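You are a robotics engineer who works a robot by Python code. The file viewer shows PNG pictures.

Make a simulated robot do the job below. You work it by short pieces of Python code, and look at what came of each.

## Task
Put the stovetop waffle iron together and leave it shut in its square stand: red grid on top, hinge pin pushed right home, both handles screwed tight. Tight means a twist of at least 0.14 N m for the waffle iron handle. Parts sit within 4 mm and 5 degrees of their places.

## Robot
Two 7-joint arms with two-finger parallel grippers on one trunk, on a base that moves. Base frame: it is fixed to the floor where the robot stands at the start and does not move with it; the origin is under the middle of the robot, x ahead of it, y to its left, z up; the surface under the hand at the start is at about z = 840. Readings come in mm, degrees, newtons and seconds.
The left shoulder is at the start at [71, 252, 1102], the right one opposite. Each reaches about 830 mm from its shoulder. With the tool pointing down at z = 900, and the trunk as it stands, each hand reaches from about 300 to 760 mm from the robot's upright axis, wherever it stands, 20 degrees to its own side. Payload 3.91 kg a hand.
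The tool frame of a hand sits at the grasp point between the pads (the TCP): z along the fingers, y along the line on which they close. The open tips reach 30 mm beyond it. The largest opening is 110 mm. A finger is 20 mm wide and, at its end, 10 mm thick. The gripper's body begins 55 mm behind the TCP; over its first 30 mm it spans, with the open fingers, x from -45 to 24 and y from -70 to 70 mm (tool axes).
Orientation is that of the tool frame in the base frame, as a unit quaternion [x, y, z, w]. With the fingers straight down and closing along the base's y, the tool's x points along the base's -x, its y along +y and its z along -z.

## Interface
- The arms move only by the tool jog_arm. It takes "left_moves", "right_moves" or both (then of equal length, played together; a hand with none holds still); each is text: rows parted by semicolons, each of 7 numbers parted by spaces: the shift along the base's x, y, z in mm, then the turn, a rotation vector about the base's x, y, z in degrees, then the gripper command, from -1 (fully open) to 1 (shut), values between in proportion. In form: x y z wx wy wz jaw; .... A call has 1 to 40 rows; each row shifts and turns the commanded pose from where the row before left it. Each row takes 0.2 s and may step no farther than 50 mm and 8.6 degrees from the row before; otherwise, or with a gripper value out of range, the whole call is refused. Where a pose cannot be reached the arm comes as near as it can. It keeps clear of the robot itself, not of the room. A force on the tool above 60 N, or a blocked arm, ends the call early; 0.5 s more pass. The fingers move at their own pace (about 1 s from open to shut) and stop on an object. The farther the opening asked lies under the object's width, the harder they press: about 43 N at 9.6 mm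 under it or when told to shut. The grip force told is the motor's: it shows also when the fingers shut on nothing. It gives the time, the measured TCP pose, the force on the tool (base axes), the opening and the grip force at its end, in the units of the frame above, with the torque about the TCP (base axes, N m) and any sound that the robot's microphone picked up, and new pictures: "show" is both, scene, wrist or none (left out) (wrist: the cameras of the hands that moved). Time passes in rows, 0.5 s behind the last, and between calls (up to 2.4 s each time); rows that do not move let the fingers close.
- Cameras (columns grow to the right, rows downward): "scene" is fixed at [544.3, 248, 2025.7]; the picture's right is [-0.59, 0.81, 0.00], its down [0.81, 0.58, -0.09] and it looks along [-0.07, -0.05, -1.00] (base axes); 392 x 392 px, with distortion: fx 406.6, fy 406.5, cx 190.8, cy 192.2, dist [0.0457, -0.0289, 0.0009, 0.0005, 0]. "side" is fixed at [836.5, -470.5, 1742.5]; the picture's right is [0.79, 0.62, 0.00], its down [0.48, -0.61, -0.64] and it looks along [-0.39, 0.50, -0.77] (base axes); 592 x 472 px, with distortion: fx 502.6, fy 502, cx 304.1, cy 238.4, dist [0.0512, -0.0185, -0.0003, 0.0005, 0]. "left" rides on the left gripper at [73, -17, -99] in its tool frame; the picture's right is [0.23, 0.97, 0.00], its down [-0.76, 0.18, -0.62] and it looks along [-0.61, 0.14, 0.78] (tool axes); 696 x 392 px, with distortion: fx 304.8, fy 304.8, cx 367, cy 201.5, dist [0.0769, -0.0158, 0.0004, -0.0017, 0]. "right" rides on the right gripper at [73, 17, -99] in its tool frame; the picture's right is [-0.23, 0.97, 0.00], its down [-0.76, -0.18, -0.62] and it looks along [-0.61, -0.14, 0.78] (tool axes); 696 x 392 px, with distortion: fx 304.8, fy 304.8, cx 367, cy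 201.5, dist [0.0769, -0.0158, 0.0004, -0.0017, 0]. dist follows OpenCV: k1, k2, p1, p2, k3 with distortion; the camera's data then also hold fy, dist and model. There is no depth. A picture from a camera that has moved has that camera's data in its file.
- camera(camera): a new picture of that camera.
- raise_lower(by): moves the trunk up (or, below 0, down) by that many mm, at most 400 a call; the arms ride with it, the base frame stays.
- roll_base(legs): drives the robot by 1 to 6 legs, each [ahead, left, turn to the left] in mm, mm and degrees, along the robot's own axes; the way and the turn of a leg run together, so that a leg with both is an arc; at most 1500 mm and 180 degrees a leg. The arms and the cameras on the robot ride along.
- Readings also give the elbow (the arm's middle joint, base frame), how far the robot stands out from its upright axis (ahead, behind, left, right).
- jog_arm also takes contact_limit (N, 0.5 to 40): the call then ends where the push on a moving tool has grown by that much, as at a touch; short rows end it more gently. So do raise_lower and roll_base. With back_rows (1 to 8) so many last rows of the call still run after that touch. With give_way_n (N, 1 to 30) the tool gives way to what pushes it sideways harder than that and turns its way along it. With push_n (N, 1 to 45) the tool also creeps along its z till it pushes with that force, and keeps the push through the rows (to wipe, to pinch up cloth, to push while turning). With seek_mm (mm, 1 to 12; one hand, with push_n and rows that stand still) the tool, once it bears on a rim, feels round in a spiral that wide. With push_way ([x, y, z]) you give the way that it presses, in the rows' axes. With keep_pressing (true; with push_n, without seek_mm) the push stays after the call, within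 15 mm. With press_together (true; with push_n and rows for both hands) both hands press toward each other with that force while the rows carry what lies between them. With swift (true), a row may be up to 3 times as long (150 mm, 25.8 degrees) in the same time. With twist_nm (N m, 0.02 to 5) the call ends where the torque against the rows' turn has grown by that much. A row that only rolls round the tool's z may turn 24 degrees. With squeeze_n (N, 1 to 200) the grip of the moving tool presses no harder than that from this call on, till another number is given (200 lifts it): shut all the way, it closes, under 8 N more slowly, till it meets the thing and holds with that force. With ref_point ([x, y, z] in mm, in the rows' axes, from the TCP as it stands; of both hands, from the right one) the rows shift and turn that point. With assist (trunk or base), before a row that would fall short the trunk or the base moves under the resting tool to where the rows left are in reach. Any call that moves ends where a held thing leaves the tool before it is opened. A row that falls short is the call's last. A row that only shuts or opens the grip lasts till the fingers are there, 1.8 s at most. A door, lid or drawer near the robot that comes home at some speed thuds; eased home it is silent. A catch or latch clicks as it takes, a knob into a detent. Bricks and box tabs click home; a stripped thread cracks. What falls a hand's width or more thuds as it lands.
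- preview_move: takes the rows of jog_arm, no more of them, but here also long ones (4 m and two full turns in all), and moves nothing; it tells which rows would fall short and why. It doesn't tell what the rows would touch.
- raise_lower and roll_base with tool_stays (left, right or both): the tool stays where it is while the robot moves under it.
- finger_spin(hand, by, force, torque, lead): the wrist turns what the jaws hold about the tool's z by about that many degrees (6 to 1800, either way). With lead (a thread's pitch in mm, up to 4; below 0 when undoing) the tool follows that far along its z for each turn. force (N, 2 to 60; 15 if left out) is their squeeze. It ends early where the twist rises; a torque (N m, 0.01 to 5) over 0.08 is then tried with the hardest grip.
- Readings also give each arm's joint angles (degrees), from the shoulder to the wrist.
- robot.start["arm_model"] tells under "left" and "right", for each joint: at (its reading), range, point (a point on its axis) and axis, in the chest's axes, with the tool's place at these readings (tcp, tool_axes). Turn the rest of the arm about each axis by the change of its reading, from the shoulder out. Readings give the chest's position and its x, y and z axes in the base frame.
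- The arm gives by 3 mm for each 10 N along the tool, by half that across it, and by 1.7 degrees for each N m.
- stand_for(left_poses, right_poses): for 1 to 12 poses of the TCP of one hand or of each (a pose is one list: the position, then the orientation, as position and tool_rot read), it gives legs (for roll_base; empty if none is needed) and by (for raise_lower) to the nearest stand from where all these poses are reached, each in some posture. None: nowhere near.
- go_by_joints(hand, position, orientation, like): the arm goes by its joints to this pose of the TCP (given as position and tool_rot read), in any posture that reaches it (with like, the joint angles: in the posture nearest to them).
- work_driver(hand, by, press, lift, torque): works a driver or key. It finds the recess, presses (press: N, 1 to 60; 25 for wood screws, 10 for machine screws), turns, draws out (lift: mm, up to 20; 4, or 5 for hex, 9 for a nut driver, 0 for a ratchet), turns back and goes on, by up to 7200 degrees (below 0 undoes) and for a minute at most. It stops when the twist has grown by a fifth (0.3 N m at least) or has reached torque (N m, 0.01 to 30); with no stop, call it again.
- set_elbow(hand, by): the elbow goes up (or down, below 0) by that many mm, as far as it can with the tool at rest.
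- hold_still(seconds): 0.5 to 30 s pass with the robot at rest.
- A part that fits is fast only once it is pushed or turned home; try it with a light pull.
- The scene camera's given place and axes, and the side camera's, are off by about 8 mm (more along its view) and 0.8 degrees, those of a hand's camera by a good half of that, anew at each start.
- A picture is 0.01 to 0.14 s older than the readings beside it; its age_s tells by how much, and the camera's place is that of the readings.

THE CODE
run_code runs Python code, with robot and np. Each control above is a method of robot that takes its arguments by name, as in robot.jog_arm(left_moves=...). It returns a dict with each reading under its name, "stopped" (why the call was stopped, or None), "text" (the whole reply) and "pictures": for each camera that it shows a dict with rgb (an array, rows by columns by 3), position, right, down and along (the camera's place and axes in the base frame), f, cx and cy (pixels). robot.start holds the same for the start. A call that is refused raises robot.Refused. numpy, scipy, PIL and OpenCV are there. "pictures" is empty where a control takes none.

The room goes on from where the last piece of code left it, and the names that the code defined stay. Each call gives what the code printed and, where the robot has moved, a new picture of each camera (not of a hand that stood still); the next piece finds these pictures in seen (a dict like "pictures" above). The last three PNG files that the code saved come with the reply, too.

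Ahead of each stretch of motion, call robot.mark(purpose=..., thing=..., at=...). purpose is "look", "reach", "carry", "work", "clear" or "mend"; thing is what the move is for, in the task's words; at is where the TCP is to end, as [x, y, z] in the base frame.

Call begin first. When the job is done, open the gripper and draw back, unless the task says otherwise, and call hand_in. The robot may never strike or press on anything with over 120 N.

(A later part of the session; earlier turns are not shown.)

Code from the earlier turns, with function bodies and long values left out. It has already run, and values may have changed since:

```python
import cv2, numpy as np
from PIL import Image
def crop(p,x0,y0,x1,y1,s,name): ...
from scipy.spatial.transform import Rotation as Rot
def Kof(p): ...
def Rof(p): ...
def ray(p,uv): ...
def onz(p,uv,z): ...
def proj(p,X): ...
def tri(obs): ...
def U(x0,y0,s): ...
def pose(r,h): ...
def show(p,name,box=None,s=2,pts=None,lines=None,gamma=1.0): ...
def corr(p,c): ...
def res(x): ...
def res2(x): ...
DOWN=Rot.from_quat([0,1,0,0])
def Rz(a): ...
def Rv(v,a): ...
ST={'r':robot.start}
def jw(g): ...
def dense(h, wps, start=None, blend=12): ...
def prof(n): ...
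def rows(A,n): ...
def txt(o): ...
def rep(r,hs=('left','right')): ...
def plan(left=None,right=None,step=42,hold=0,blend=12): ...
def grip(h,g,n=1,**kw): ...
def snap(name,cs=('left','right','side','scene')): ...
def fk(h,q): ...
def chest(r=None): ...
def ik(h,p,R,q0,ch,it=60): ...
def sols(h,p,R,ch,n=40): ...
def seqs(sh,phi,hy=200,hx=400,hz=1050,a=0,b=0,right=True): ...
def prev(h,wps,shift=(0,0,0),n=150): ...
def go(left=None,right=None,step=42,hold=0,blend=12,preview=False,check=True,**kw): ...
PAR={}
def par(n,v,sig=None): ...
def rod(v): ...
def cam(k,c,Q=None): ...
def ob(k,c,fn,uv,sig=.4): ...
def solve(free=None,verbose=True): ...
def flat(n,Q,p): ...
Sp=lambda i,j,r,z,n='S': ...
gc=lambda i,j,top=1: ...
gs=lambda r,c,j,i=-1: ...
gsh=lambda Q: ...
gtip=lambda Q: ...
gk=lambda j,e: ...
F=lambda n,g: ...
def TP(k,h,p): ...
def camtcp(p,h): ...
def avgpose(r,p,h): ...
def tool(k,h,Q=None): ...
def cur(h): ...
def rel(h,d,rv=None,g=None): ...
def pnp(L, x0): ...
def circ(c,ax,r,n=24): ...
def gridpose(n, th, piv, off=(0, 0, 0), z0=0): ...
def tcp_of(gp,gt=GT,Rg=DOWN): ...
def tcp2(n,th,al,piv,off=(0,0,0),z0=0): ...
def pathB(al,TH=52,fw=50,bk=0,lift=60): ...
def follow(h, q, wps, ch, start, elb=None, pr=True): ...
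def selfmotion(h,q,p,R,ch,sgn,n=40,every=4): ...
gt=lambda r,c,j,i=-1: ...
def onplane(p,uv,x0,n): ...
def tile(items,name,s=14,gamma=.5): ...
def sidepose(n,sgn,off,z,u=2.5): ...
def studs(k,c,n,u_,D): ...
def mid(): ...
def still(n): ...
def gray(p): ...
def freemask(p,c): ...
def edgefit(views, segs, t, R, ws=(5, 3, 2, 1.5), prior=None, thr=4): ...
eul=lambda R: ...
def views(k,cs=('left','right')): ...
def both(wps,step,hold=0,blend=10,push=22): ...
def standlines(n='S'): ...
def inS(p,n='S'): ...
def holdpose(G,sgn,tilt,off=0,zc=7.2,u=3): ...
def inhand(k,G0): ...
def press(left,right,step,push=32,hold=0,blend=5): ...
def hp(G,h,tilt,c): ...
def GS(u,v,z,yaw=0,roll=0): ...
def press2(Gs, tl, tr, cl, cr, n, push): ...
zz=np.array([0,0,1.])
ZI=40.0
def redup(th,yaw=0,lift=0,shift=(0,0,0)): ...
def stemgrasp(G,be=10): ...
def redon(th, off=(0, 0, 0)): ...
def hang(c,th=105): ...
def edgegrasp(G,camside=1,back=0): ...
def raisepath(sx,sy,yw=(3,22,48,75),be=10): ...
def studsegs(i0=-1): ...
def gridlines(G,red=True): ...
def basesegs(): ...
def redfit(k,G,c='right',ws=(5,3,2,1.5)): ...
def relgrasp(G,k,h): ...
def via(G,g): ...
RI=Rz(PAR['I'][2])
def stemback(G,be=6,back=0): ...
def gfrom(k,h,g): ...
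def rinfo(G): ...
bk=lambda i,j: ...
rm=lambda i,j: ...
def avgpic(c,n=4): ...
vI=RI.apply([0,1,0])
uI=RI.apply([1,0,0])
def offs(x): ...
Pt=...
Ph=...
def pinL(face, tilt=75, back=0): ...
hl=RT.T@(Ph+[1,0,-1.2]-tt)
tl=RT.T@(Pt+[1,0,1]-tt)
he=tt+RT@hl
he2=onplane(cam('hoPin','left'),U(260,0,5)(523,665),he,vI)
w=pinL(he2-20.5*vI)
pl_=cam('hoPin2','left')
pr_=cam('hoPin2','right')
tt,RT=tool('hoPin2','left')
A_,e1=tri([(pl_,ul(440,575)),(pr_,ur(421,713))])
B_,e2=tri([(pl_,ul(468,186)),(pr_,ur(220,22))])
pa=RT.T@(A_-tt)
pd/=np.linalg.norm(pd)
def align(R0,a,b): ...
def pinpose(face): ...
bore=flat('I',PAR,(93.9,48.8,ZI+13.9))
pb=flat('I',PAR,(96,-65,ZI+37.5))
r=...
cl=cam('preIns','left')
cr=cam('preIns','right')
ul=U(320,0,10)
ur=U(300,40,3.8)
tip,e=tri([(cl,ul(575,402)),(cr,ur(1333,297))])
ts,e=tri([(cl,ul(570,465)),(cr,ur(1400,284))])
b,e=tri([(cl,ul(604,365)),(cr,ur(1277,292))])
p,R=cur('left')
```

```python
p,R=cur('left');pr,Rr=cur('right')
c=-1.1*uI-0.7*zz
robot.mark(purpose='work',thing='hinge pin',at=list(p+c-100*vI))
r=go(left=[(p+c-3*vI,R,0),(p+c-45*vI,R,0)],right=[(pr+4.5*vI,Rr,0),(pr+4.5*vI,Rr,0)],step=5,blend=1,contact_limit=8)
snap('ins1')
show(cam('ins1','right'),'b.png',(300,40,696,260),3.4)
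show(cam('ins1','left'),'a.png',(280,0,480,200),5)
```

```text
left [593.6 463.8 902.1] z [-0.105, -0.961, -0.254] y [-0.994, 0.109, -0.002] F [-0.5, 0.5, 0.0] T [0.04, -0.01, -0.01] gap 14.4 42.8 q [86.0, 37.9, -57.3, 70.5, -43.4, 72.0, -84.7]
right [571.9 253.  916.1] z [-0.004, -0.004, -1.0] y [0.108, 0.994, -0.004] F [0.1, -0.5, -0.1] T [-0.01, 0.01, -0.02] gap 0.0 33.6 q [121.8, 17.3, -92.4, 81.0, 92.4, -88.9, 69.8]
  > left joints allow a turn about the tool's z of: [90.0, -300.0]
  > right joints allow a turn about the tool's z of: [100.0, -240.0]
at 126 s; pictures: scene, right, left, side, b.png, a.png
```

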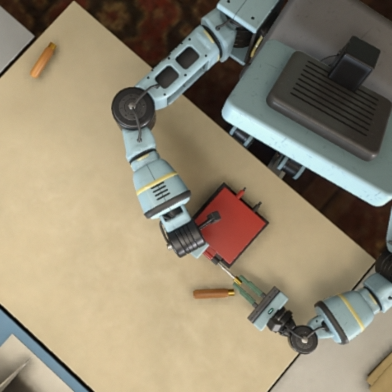

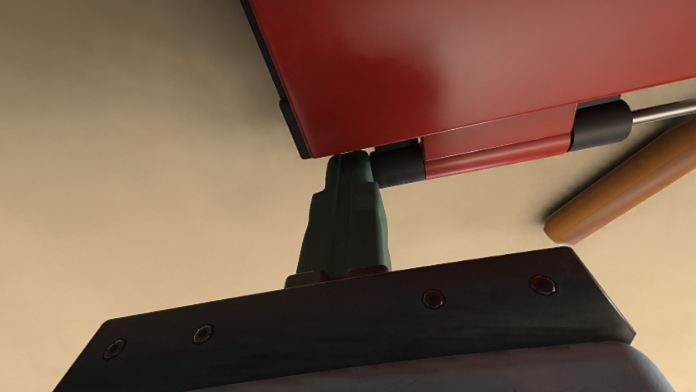

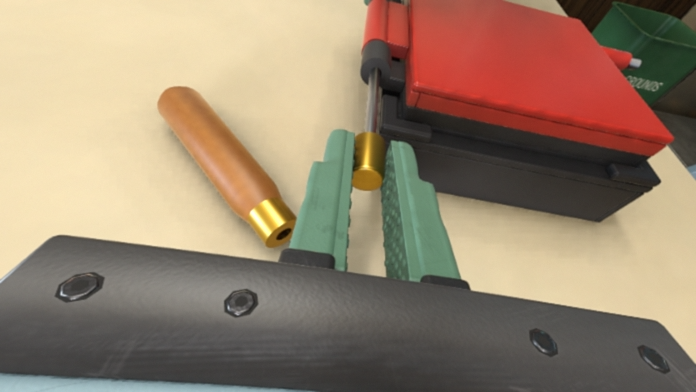

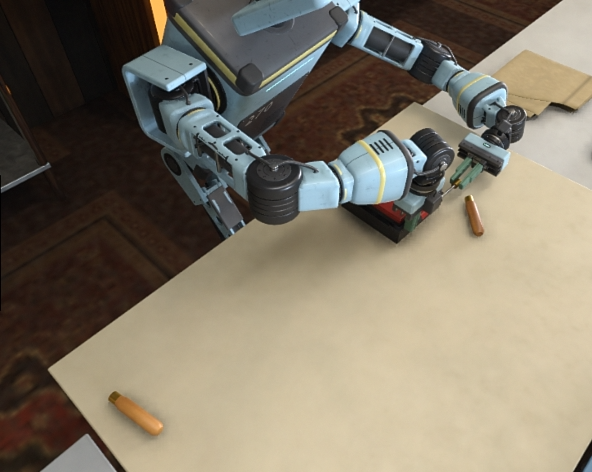

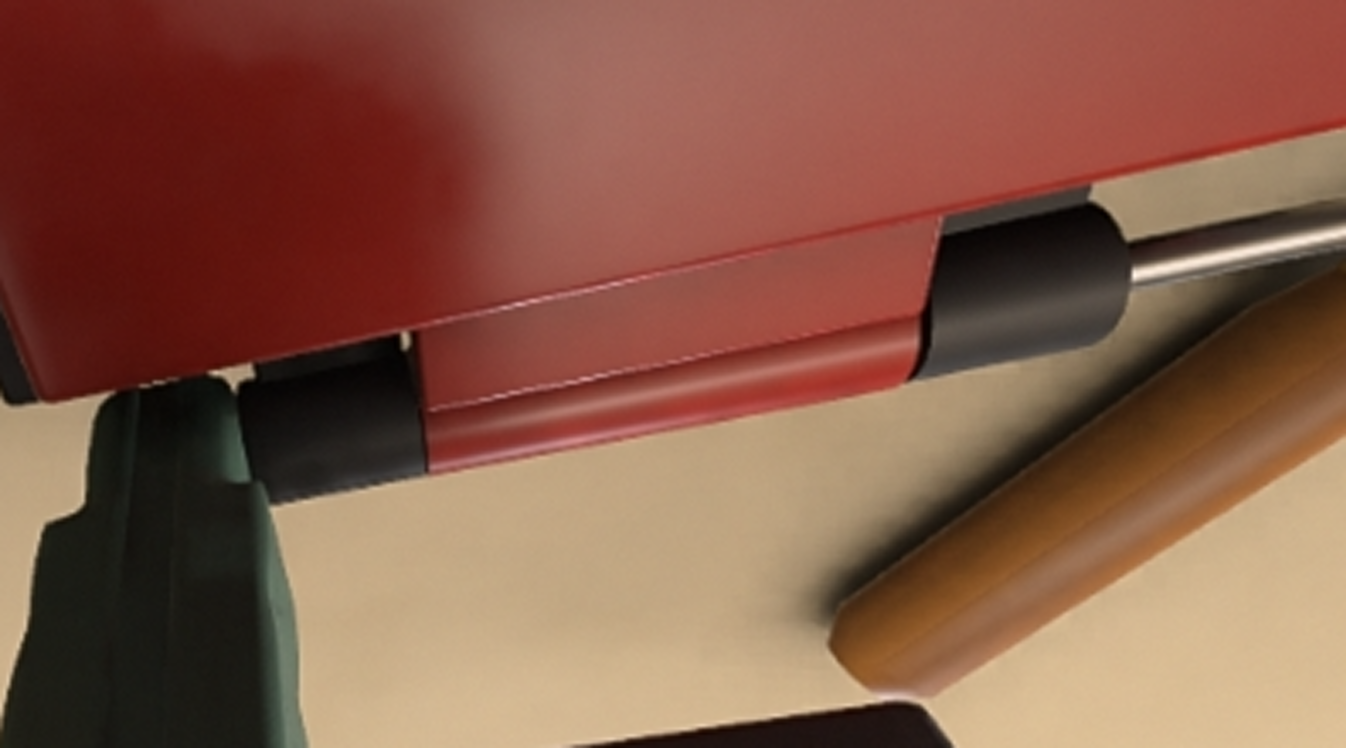

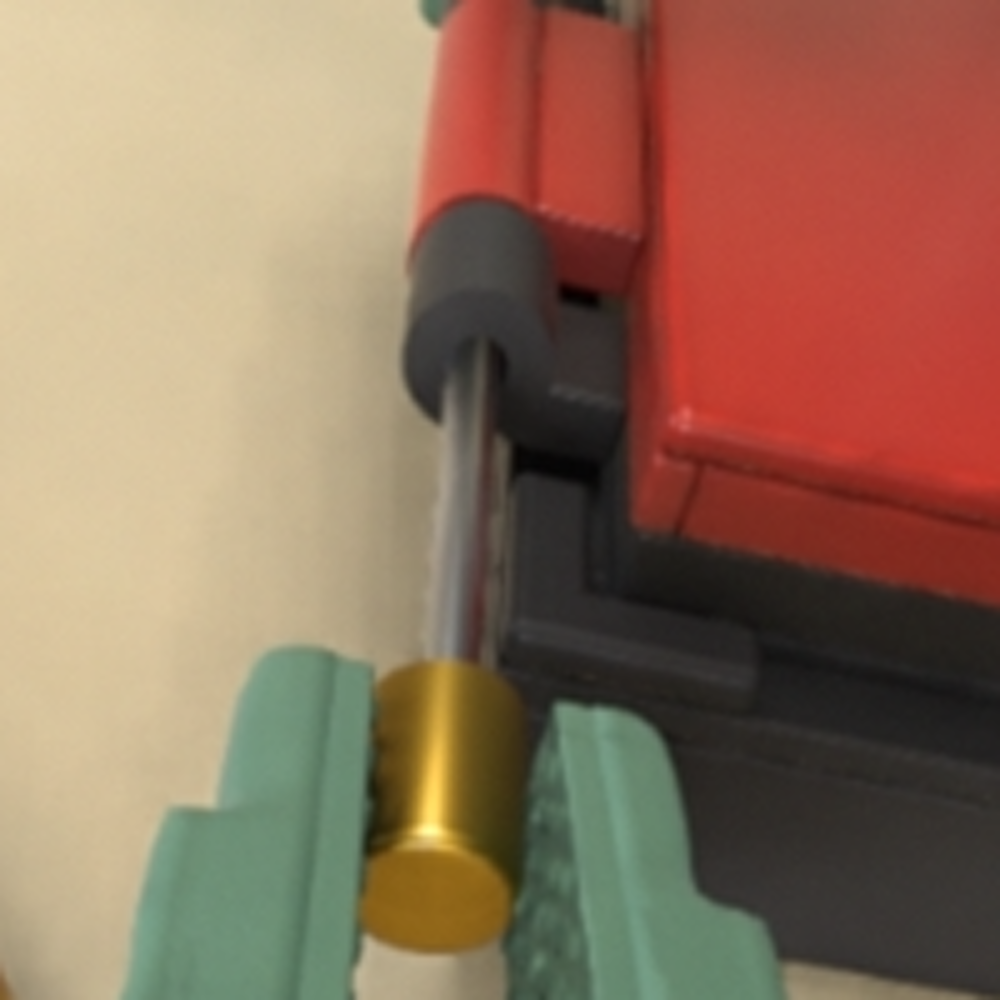

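```python
cl=cam('ins1','left');t,M=tool('ins1','left');u=U(280,0,5)
for n,q in dict(tipin=(557,703),tipout=(650,725),step_in=(697,900),step_out=(755,922),back=(778,998),Lstep=(172,812),Ltip=(260,655)).items():
    Xp=onplane(cl,u(*q),t+M@[9,0,0],M[:,0]);print(n,M.T@(Xp-t),inS(Xp,'I'))
for n,q in dict(headback=(436,900),headfront=(447,712),bore=(478,366)).items():
    Xp=onz(cl,u(*q),PAR['zt']+54);print(n,M.T@(Xp-t),inS(Xp,'I'))
for n,q,z in [('redcorner',(668,448),62),('redcorner2',(640,525),54),('lug',(515,622),43.2)]:
    Xp=onz(cl,u(*q),PAR['zt']+z);print(n,inS(Xp,'I'))
```

```text
tipin [ 9.    8.7  31.67] [ 86.57 115.83  63.65]
tipout [ 9.   17.15 31.12] [ 78.11 116.33  63.77]
step_in [ 9.   17.69  3.96] [ 77.44 142.61  70.63]
step_out [ 9.   21.96  2.45] [ 73.16 144.06  70.99]
back [ 9.   22.05 -6.67] [ 73.03 152.88  73.3 ]
Lstep [  9.   -21.1    2.27] [116.22 144.41  71.17]
Ltip [  9.   -17.29  28.99] [112.54 118.53  64.41]
headback [-4.57  0.87 18.01] [ 94.36 132.51  54.  ]
headfront [ 1.41  0.61 40.91] [ 94.71 108.84  54.  ]
bore [16.54  1.26 98.87] [94.32 48.94 54.  ]
redcorner [74.4  70.04 62.  ]
redcorner2 [74.9  72.63 54.  ]
lug [86.12 79.56 43.2 ]
at 126 s; pictures: none, as the robot has not moved
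```

```python
p,R=cur('left');print(inS(p+R.apply(pa),'I'))
r=go(left=[(p-64*vI,R,0)],step=5,contact_limit=8)
p,R=cur('left');print(inS(p+R.apply(pa),'I'));rep(r,['right'])
snap('ins2')
show(cam('ins2','right'),'b.png',(300,40,696,260),3.4)
show(cam('ins2','left'),'a.png',(280,0,480,200),5)
```

```text
[ 94.49 111.25  55.36]
STOPPED: stopped in row 11 (left hand): the force on the tool changed by as much as was asked; the commanded pose now lies on the row's line, as far along as the tool got
left [588.6 425.9 902. ] z [-0.106, -0.961, -0.255] y [-0.994, 0.11, -0.003] F [0.1, 1.3, 0.1] T [0.03, -0.05, 0.0] gap 14.4 43.4 q [85.8, 35.5, -58.1, 73.5, -45.4, 67.6, -82.1]
  > left joints allow a turn about the tool's z of: [100.0, -300.0]
  > stopped in row 11 (left hand): the force on the tool changed by as much as was asked; the commanded pose now lies on the row's line, as far along as the tool got
[93.53 73.76 55.66]
STOPPED: stopped in row 11 (left hand): the force on the tool changed by as much as was asked; the commanded pose now lies on the row's line, as far along as the tool got
right [571.9 252.7 916.1] z [-0.004, -0.004, -1.0] y [0.108, 0.994, -0.004] F [-0.6, 0.2, 0.3] T [-0.02, 0.05, 0.0] gap 0.0 33.5 q [121.8, 17.3, -92.4, 81.0, 92.3, -88.9, 69.7]
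at 129 s; pictures: scene, left, side, b.png, a.png
```

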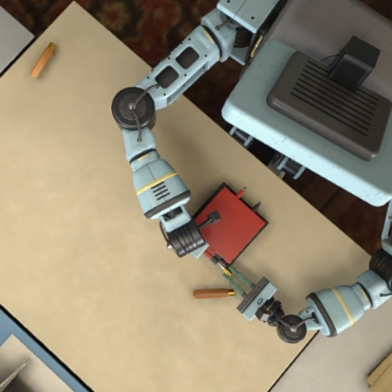

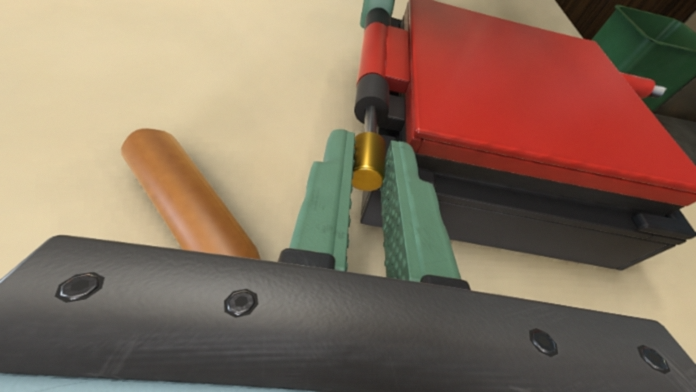

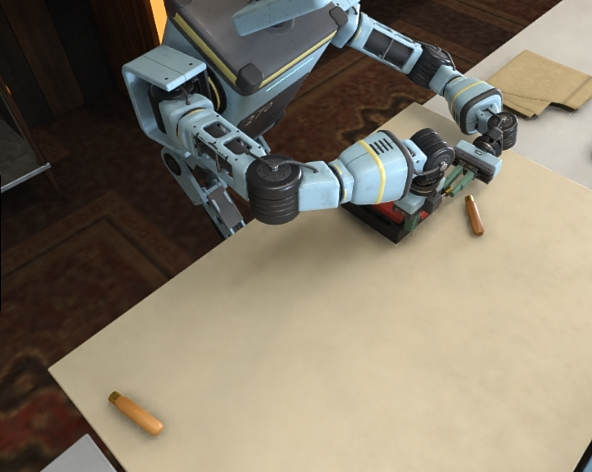

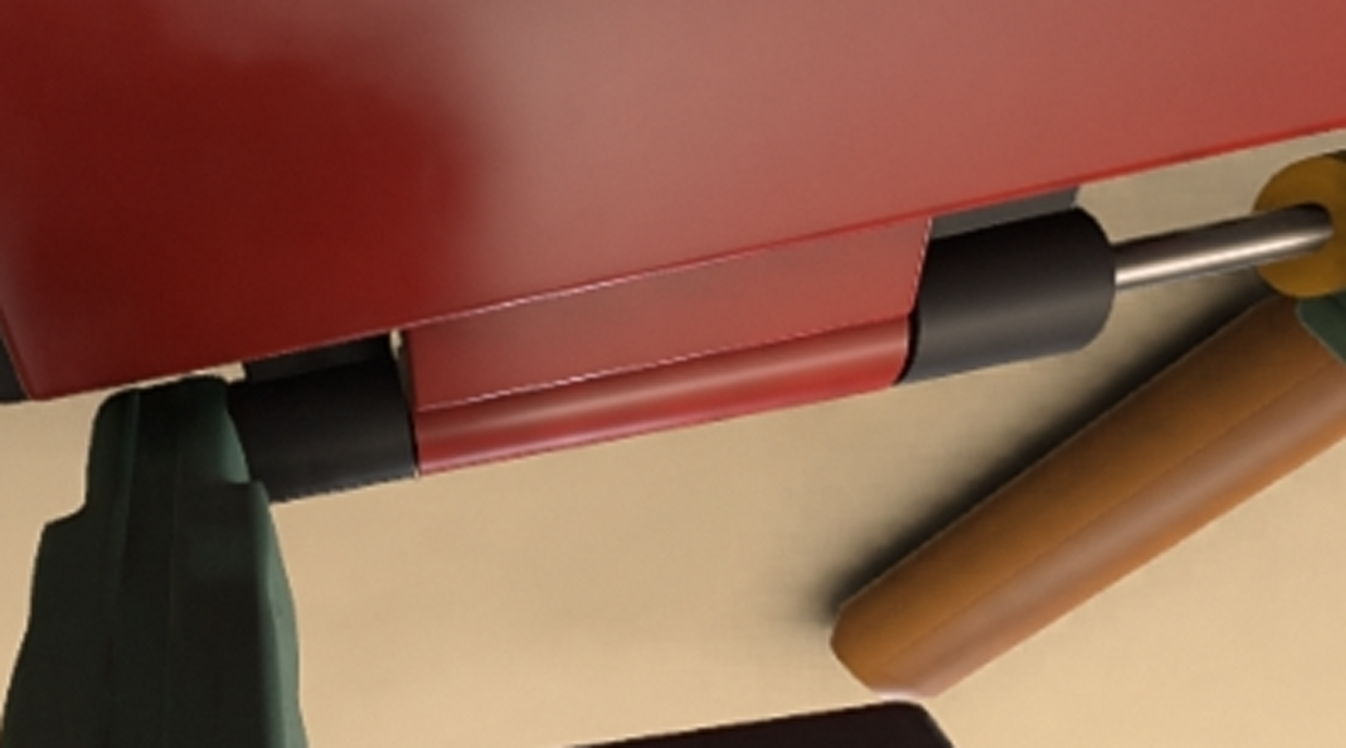

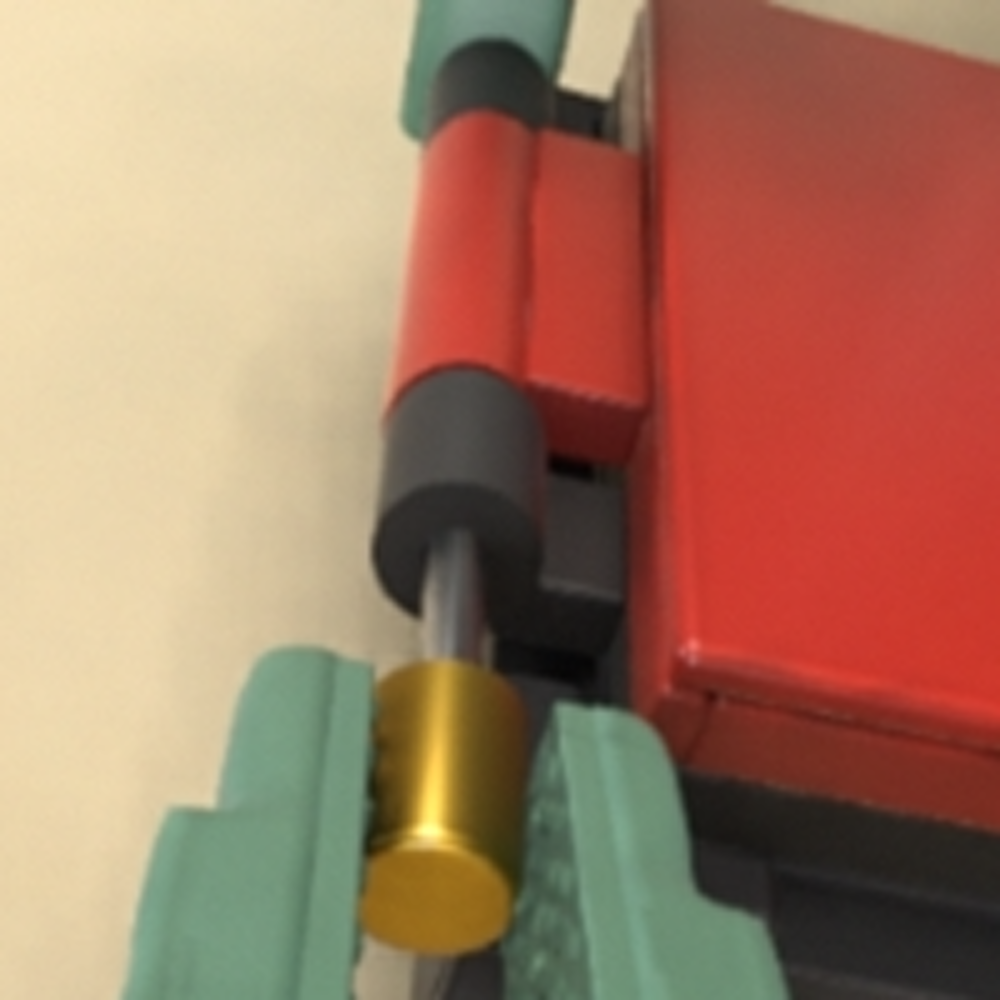

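```python
ims=[]
for k in ['ins1','ins2']:
    show(cam(k,'right'),'t.png',(240,60,440,200),4,gamma=.6);ims.append(np.array(Image.open('t.png')))
Image.fromarray(np.hstack(ims)).save('a.png')
show(cam('ins2','left'),'b.png',(300,60,520,280),5,gamma=.6)
show(cam('ins2','side'),'c.png',(370,140,510,260),8,gamma=.7)
t,M=tool('ins2','left')
for q in [(-10,8,30),(-10,17,30),(-10,17,25),(10,17,30),(-10,22,3)]: print(q,inS(t+M@q,'S'))
print(r['text'])
```

```text
(-10, 8, 30) [85.85 83.47 46.  ]
(-10, 17, 30) [76.85 83.42 45.97]
(-10, 17, 25) [76.82 88.26 47.24]
(10, 17, 30) [76.81 78.36 65.32]
(-10, 22, 3) [ 71.68 109.51  52.79]
clock: 128.7
left_position: [588.6, 425.9, 902.0]
left_tool_rot: [-0.528, 0.591, -0.408, -0.454]
left_ft_force: [0.1, 1.3, 0.1]
left_torque: [0.03, -0.05, 0.0]
left_finger_gap: 14.4
left_grasp_force: 43.4
left_joint angles: [85.8, 35.5, -58.1, 73.5, -45.4, 67.6, -82.1]
left_elbow: [328.5, 737.3, 954.1]
right_position: [571.9, 252.7, 916.1]
right_tool_rot: [0.054, 0.999, -0.002, -0.002]
right_ft_force: [-0.6, 0.2, 0.3]
right_torque: [-0.02, 0.05, 0.0]
right_finger_gap: 0.0
right_grasp_force: 33.5
right_joint angles: [121.8, 17.3, -92.4, 81.0, 92.3, -88.9, 69.7]
right_elbow: [407.2, -7.5, 1110.6]
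left joints allow a turn about the tool's z of: [100.0, -300.0]
trunk travel left (down, up): [-366.0, 148.0]
robot x, y, heading: [9.1, 315.9, 0.1]
stands out: [644.0, 302.0, 504.0, 388.0]
chest position: [64.3, 315.2, 1111.3]
chest axes: [[0.869, -0.0013, -0.4948], [0.0014, 1.0, -0.0001], [0.4948, -0.0006, 0.869]]
stopped in row 11 (left hand): the force on the tool changed by as much as was asked; the commanded pose now lies on the row's line, as far along as the tool got
at 129 s; pictures: a.png, b.png, c.png
```

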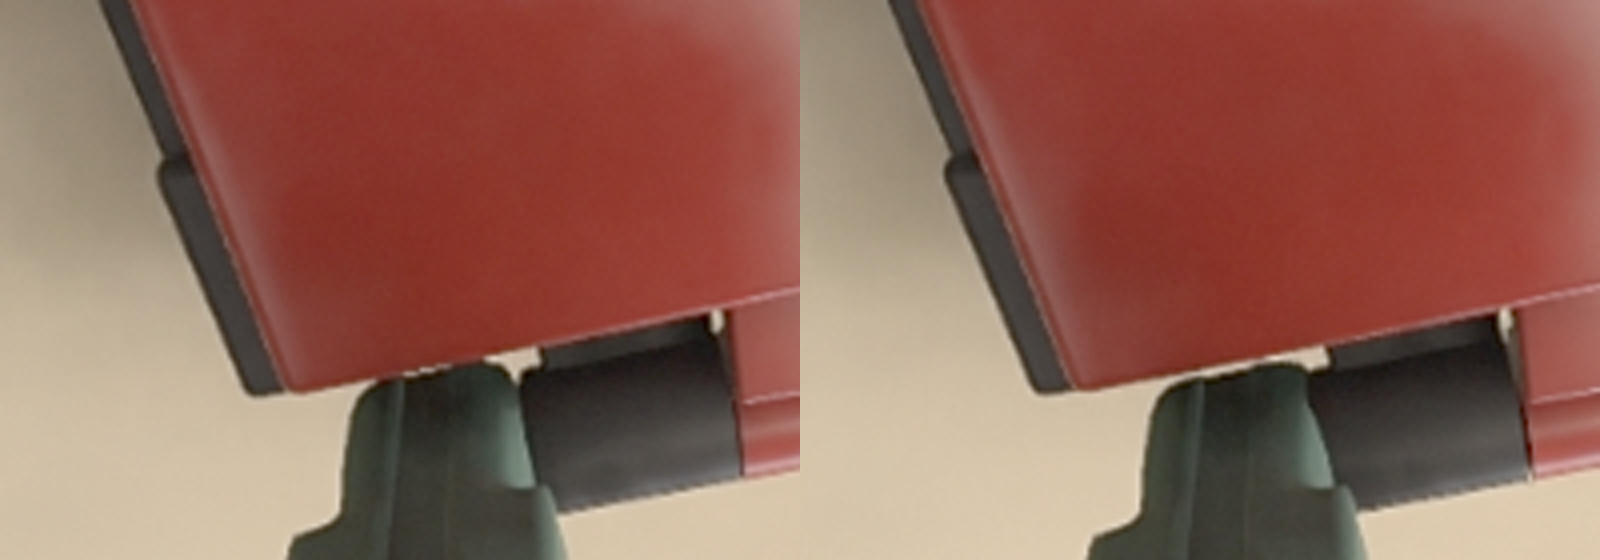

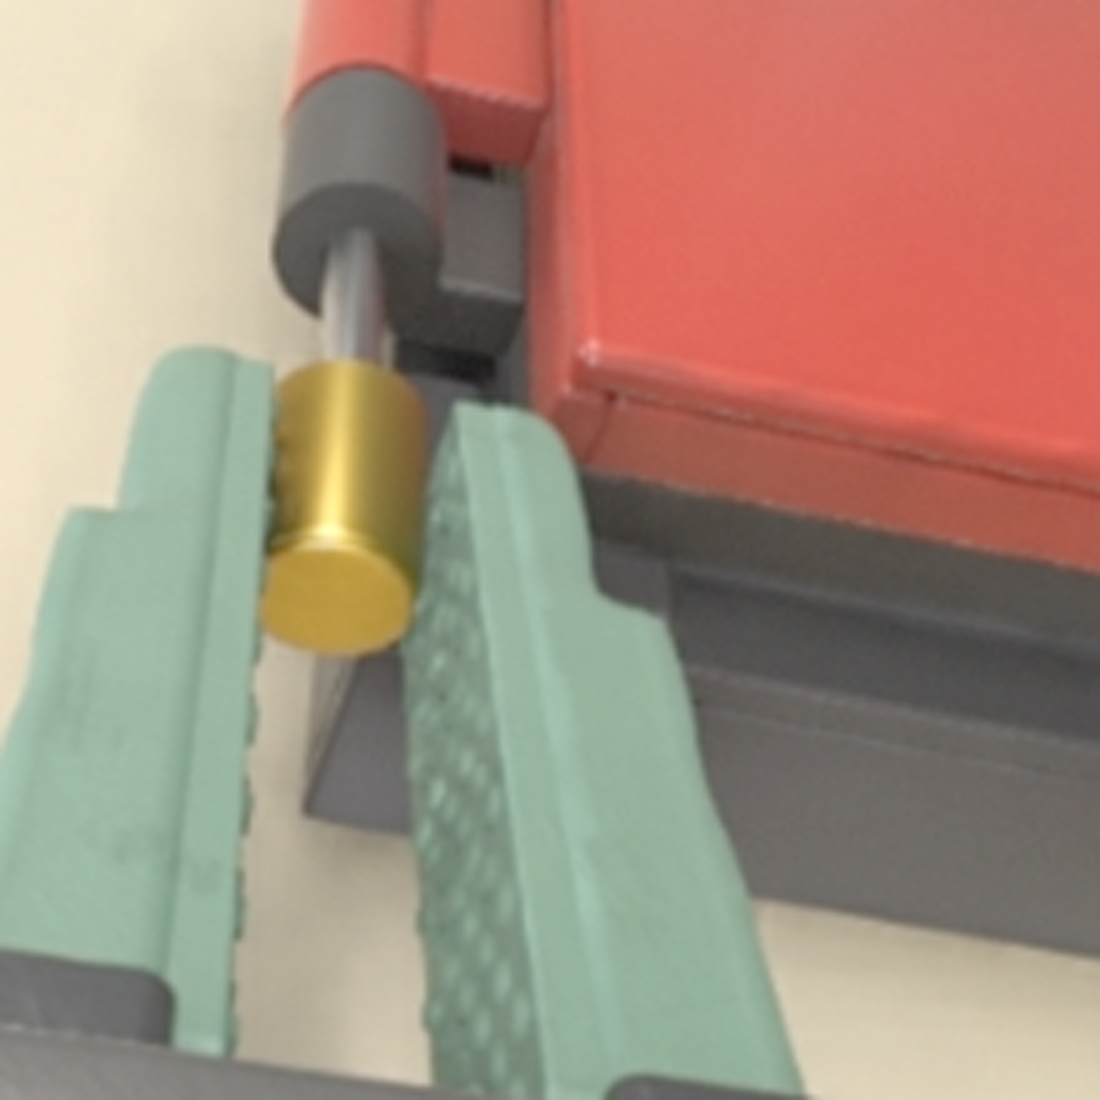

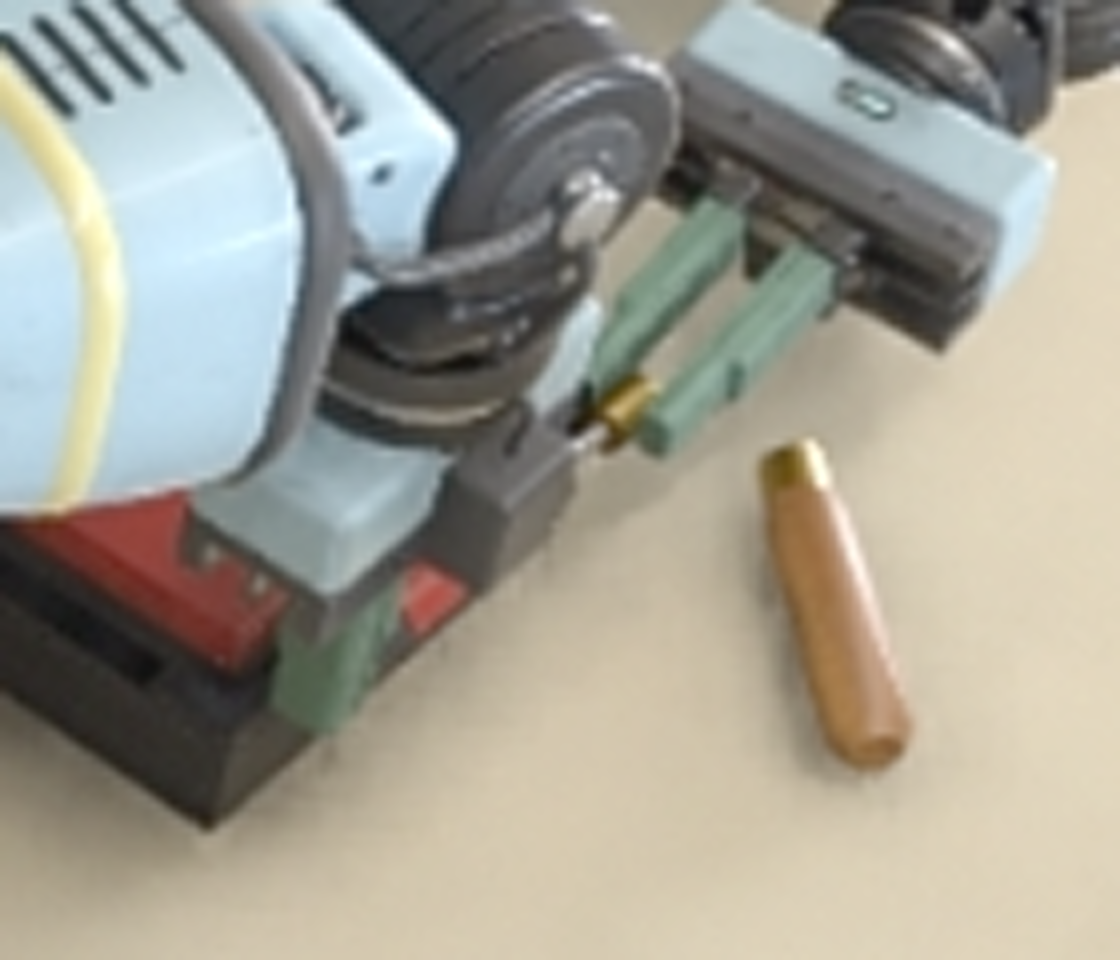

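```python
p,R=cur('left')
robot.mark(purpose='mend',thing='hinge pin',at=list(p+3.5*zz))
r=robot.jog_arm(left_moves=txt([[0,0,0,0,0,0,jw(19)],[0,0,3.5,0,0,0,jw(19)],[0,0,0,0,0,0,jw(19)],[0,0,0,0,0,0,1]]));ST['r']=r;rep(r)
snap('ins3')
show(cam('ins3','left'),'a.png',(280,0,480,200),5)
t,M=tool('ins3','left');print(inS(t+M@(-10,8,30),'S'))
```

```text
left [587.1 426.2 905. ] z [-0.108, -0.961, -0.253] y [-0.994, 0.112, -0.003] F [-0.3, 0.5, -0.2] T [-0.01, -0.02, 0.0] gap 14.4 42.7 q [86.0, 35.7, -58.0, 73.9, -45.4, 67.6, -81.7]
right [571.9 252.7 916.1] z [-0.002, -0.006, -1.0] y [0.108, 0.994, -0.006] F [0.3, 0.0, -0.3] T [-0.02, 0.01, 0.01] gap 0.0 33.5 q [121.8, 17.3, -92.4, 81.0, 92.3, -88.9, 69.8]
[84.98 83.37 48.39]
at 130 s; pictures: scene, left, side, a.png
```

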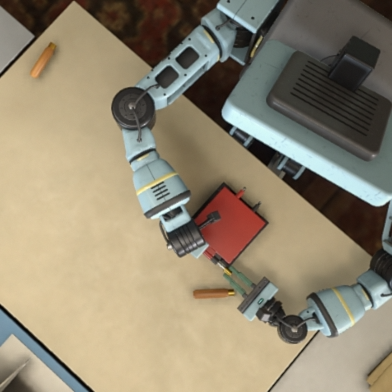

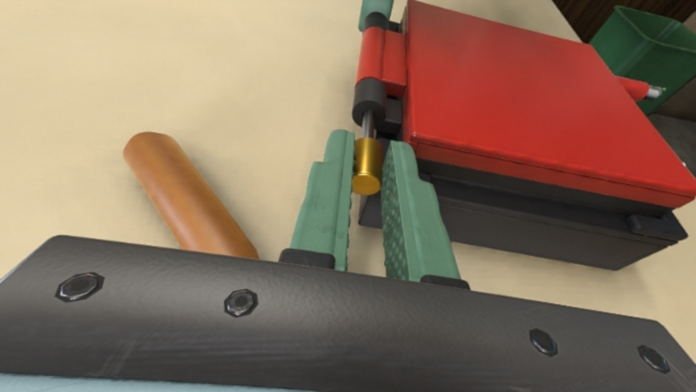

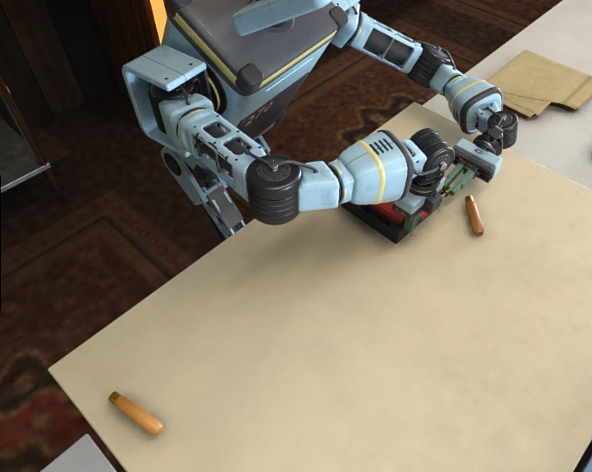

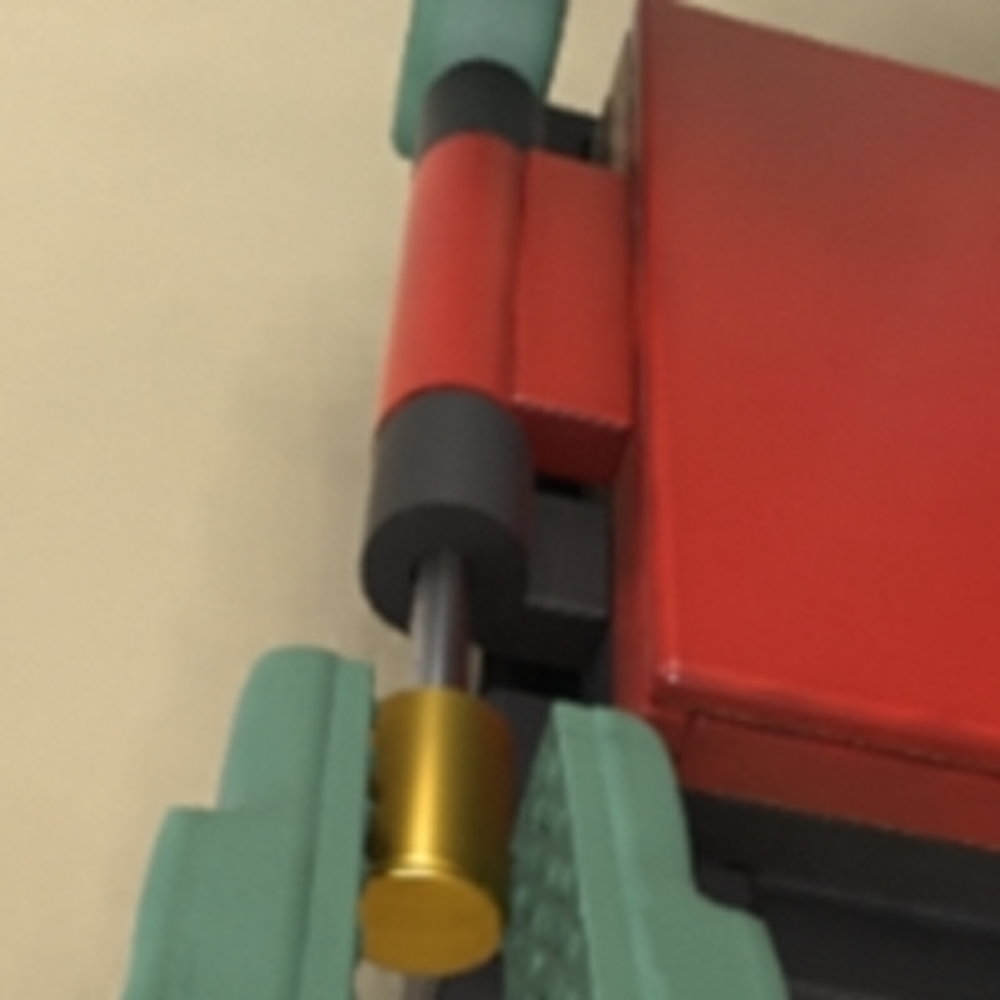

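```python
p,R=cur('left');p3=p.copy()
robot.mark(purpose='work',thing='hinge pin',at=list(p-27*vI))
r=go(left=[(p-31*vI,R,0)],step=3,contact_limit=14)
p,R=cur('left');print((p-p3)@vI);rep(r,['right'])
snap('ins4')
show(cam('ins4','right'),'b.png',(300,40,696,260),3.4)
show(cam('ins4','left'),'a.png',(280,0,480,200),5)
```

```text
left [585.3 401.2 905.4] z [-0.106, -0.96, -0.257] y [-0.994, 0.11, -0.003] F [1.1, 9.4, 1.7] T [0.08, -0.03, -0.06] gap 14.4 43.0 q [86.3, 33.5, -58.8, 75.0, -47.1, 64.8, -79.7]
  > left joints allow a turn about the tool's z of: [100.0, -300.0]
-25.76843925486703
right [571.2 251.9 916.5] z [-0.002, -0.008, -1.0] y [0.108, 0.994, -0.008] F [-2.9, -4.8, 1.8] T [-0.1, 0.01, 0.01] gap 0.0 33.1 q [121.8, 17.4, -92.5, 81.0, 92.3, -89.1, 69.7]
at 133 s; pictures: scene, left, side, b.png, a.png
```

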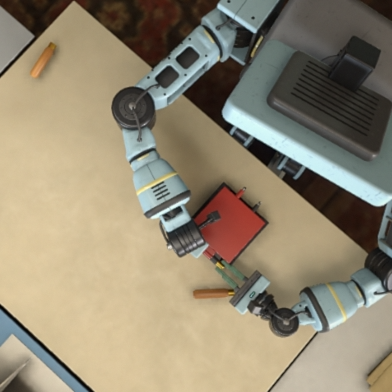

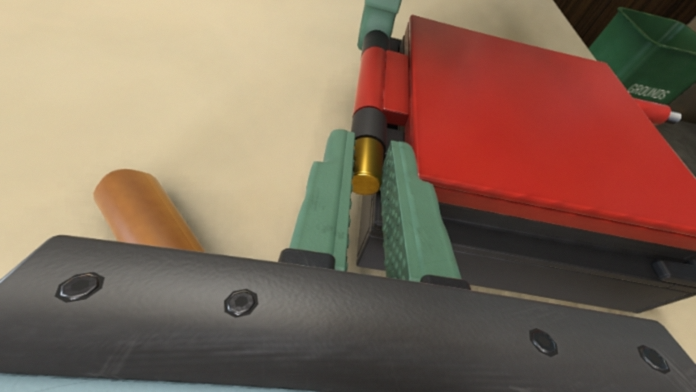

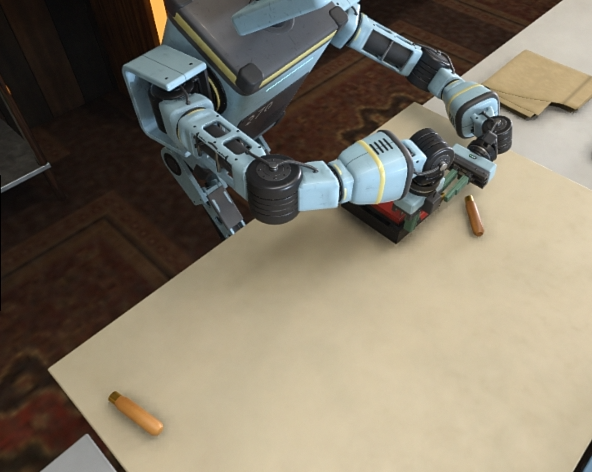

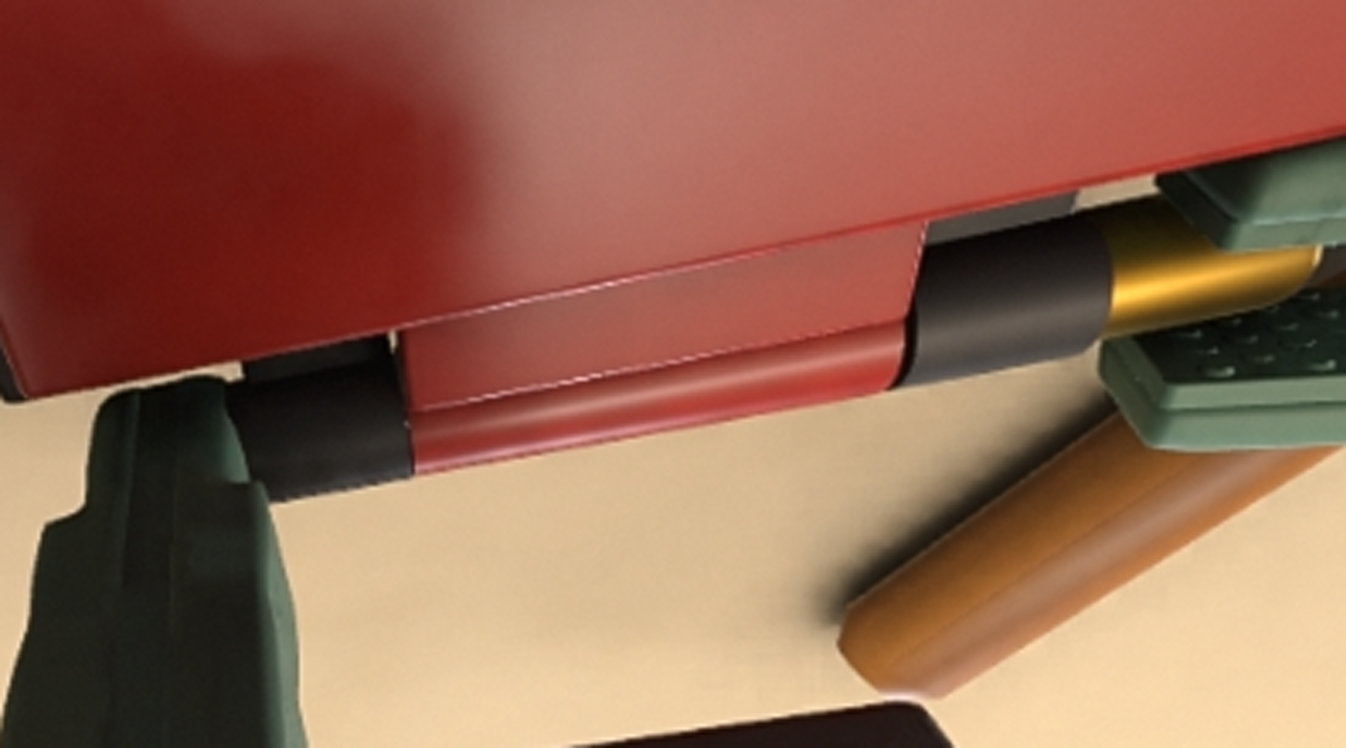

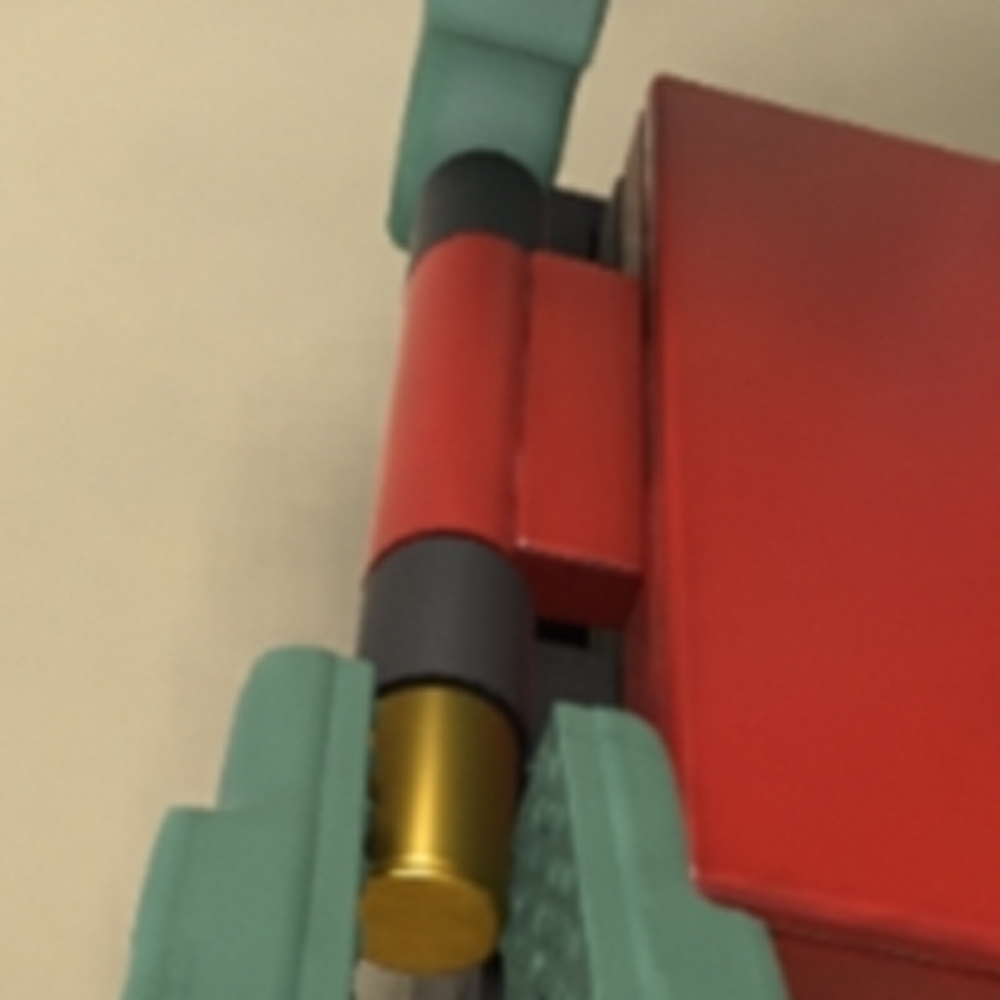

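```python
r=robot.jog_arm(left_moves=txt([list(-1.8*vI)+[0,0,0,1]]*3+[[0]*6+[1]]*2));ST['r']=r;rep(r)
print([l for l in r['text'].splitlines() if not l.startswith(('left_','right_','clock','trunk tr','robot x','stands','chest'))])
p,R=cur('left');print((p-p3)@vI)
snap('ins5')
ims=[]
for k in ['ins4','ins5']:
    show(cam(k,'left'),'t.png',(340,95,400,205),9,gamma=.7);ims.append(np.array(Image.open('t.png')))
Image.fromarray(np.hstack(ims)).save('a.png')
show(cam('ins5','right'),'b.png',(300,40,696,260),3.4)
```

```text
left [585.9 399.6 905.7] z [-0.105, -0.96, -0.258] y [-0.994, 0.108, 0.002] F [2.2, 15.2, 1.4] T [0.18, -0.05, -0.12] gap 14.4 42.6 q [86.4, 33.3, -59.0, 75.1, -47.3, 64.6, -79.2]
right [570.  252.5 916.2] z [-0.007, -0.014, -1.0] y [0.11, 0.994, -0.014] F [-2.2, -6.8, 1.8] T [-0.19, 0.07, 0.06] gap 0.0 32.9 q [121.9, 17.5, -92.5, 81.1, 92.3, -89.2, 69.7]
["left joints allow a turn about the tool's z of: [100.0, -300.0]"]
-26.79249639363538
at 134 s; pictures: scene, side, t.png, a.png, b.png
```

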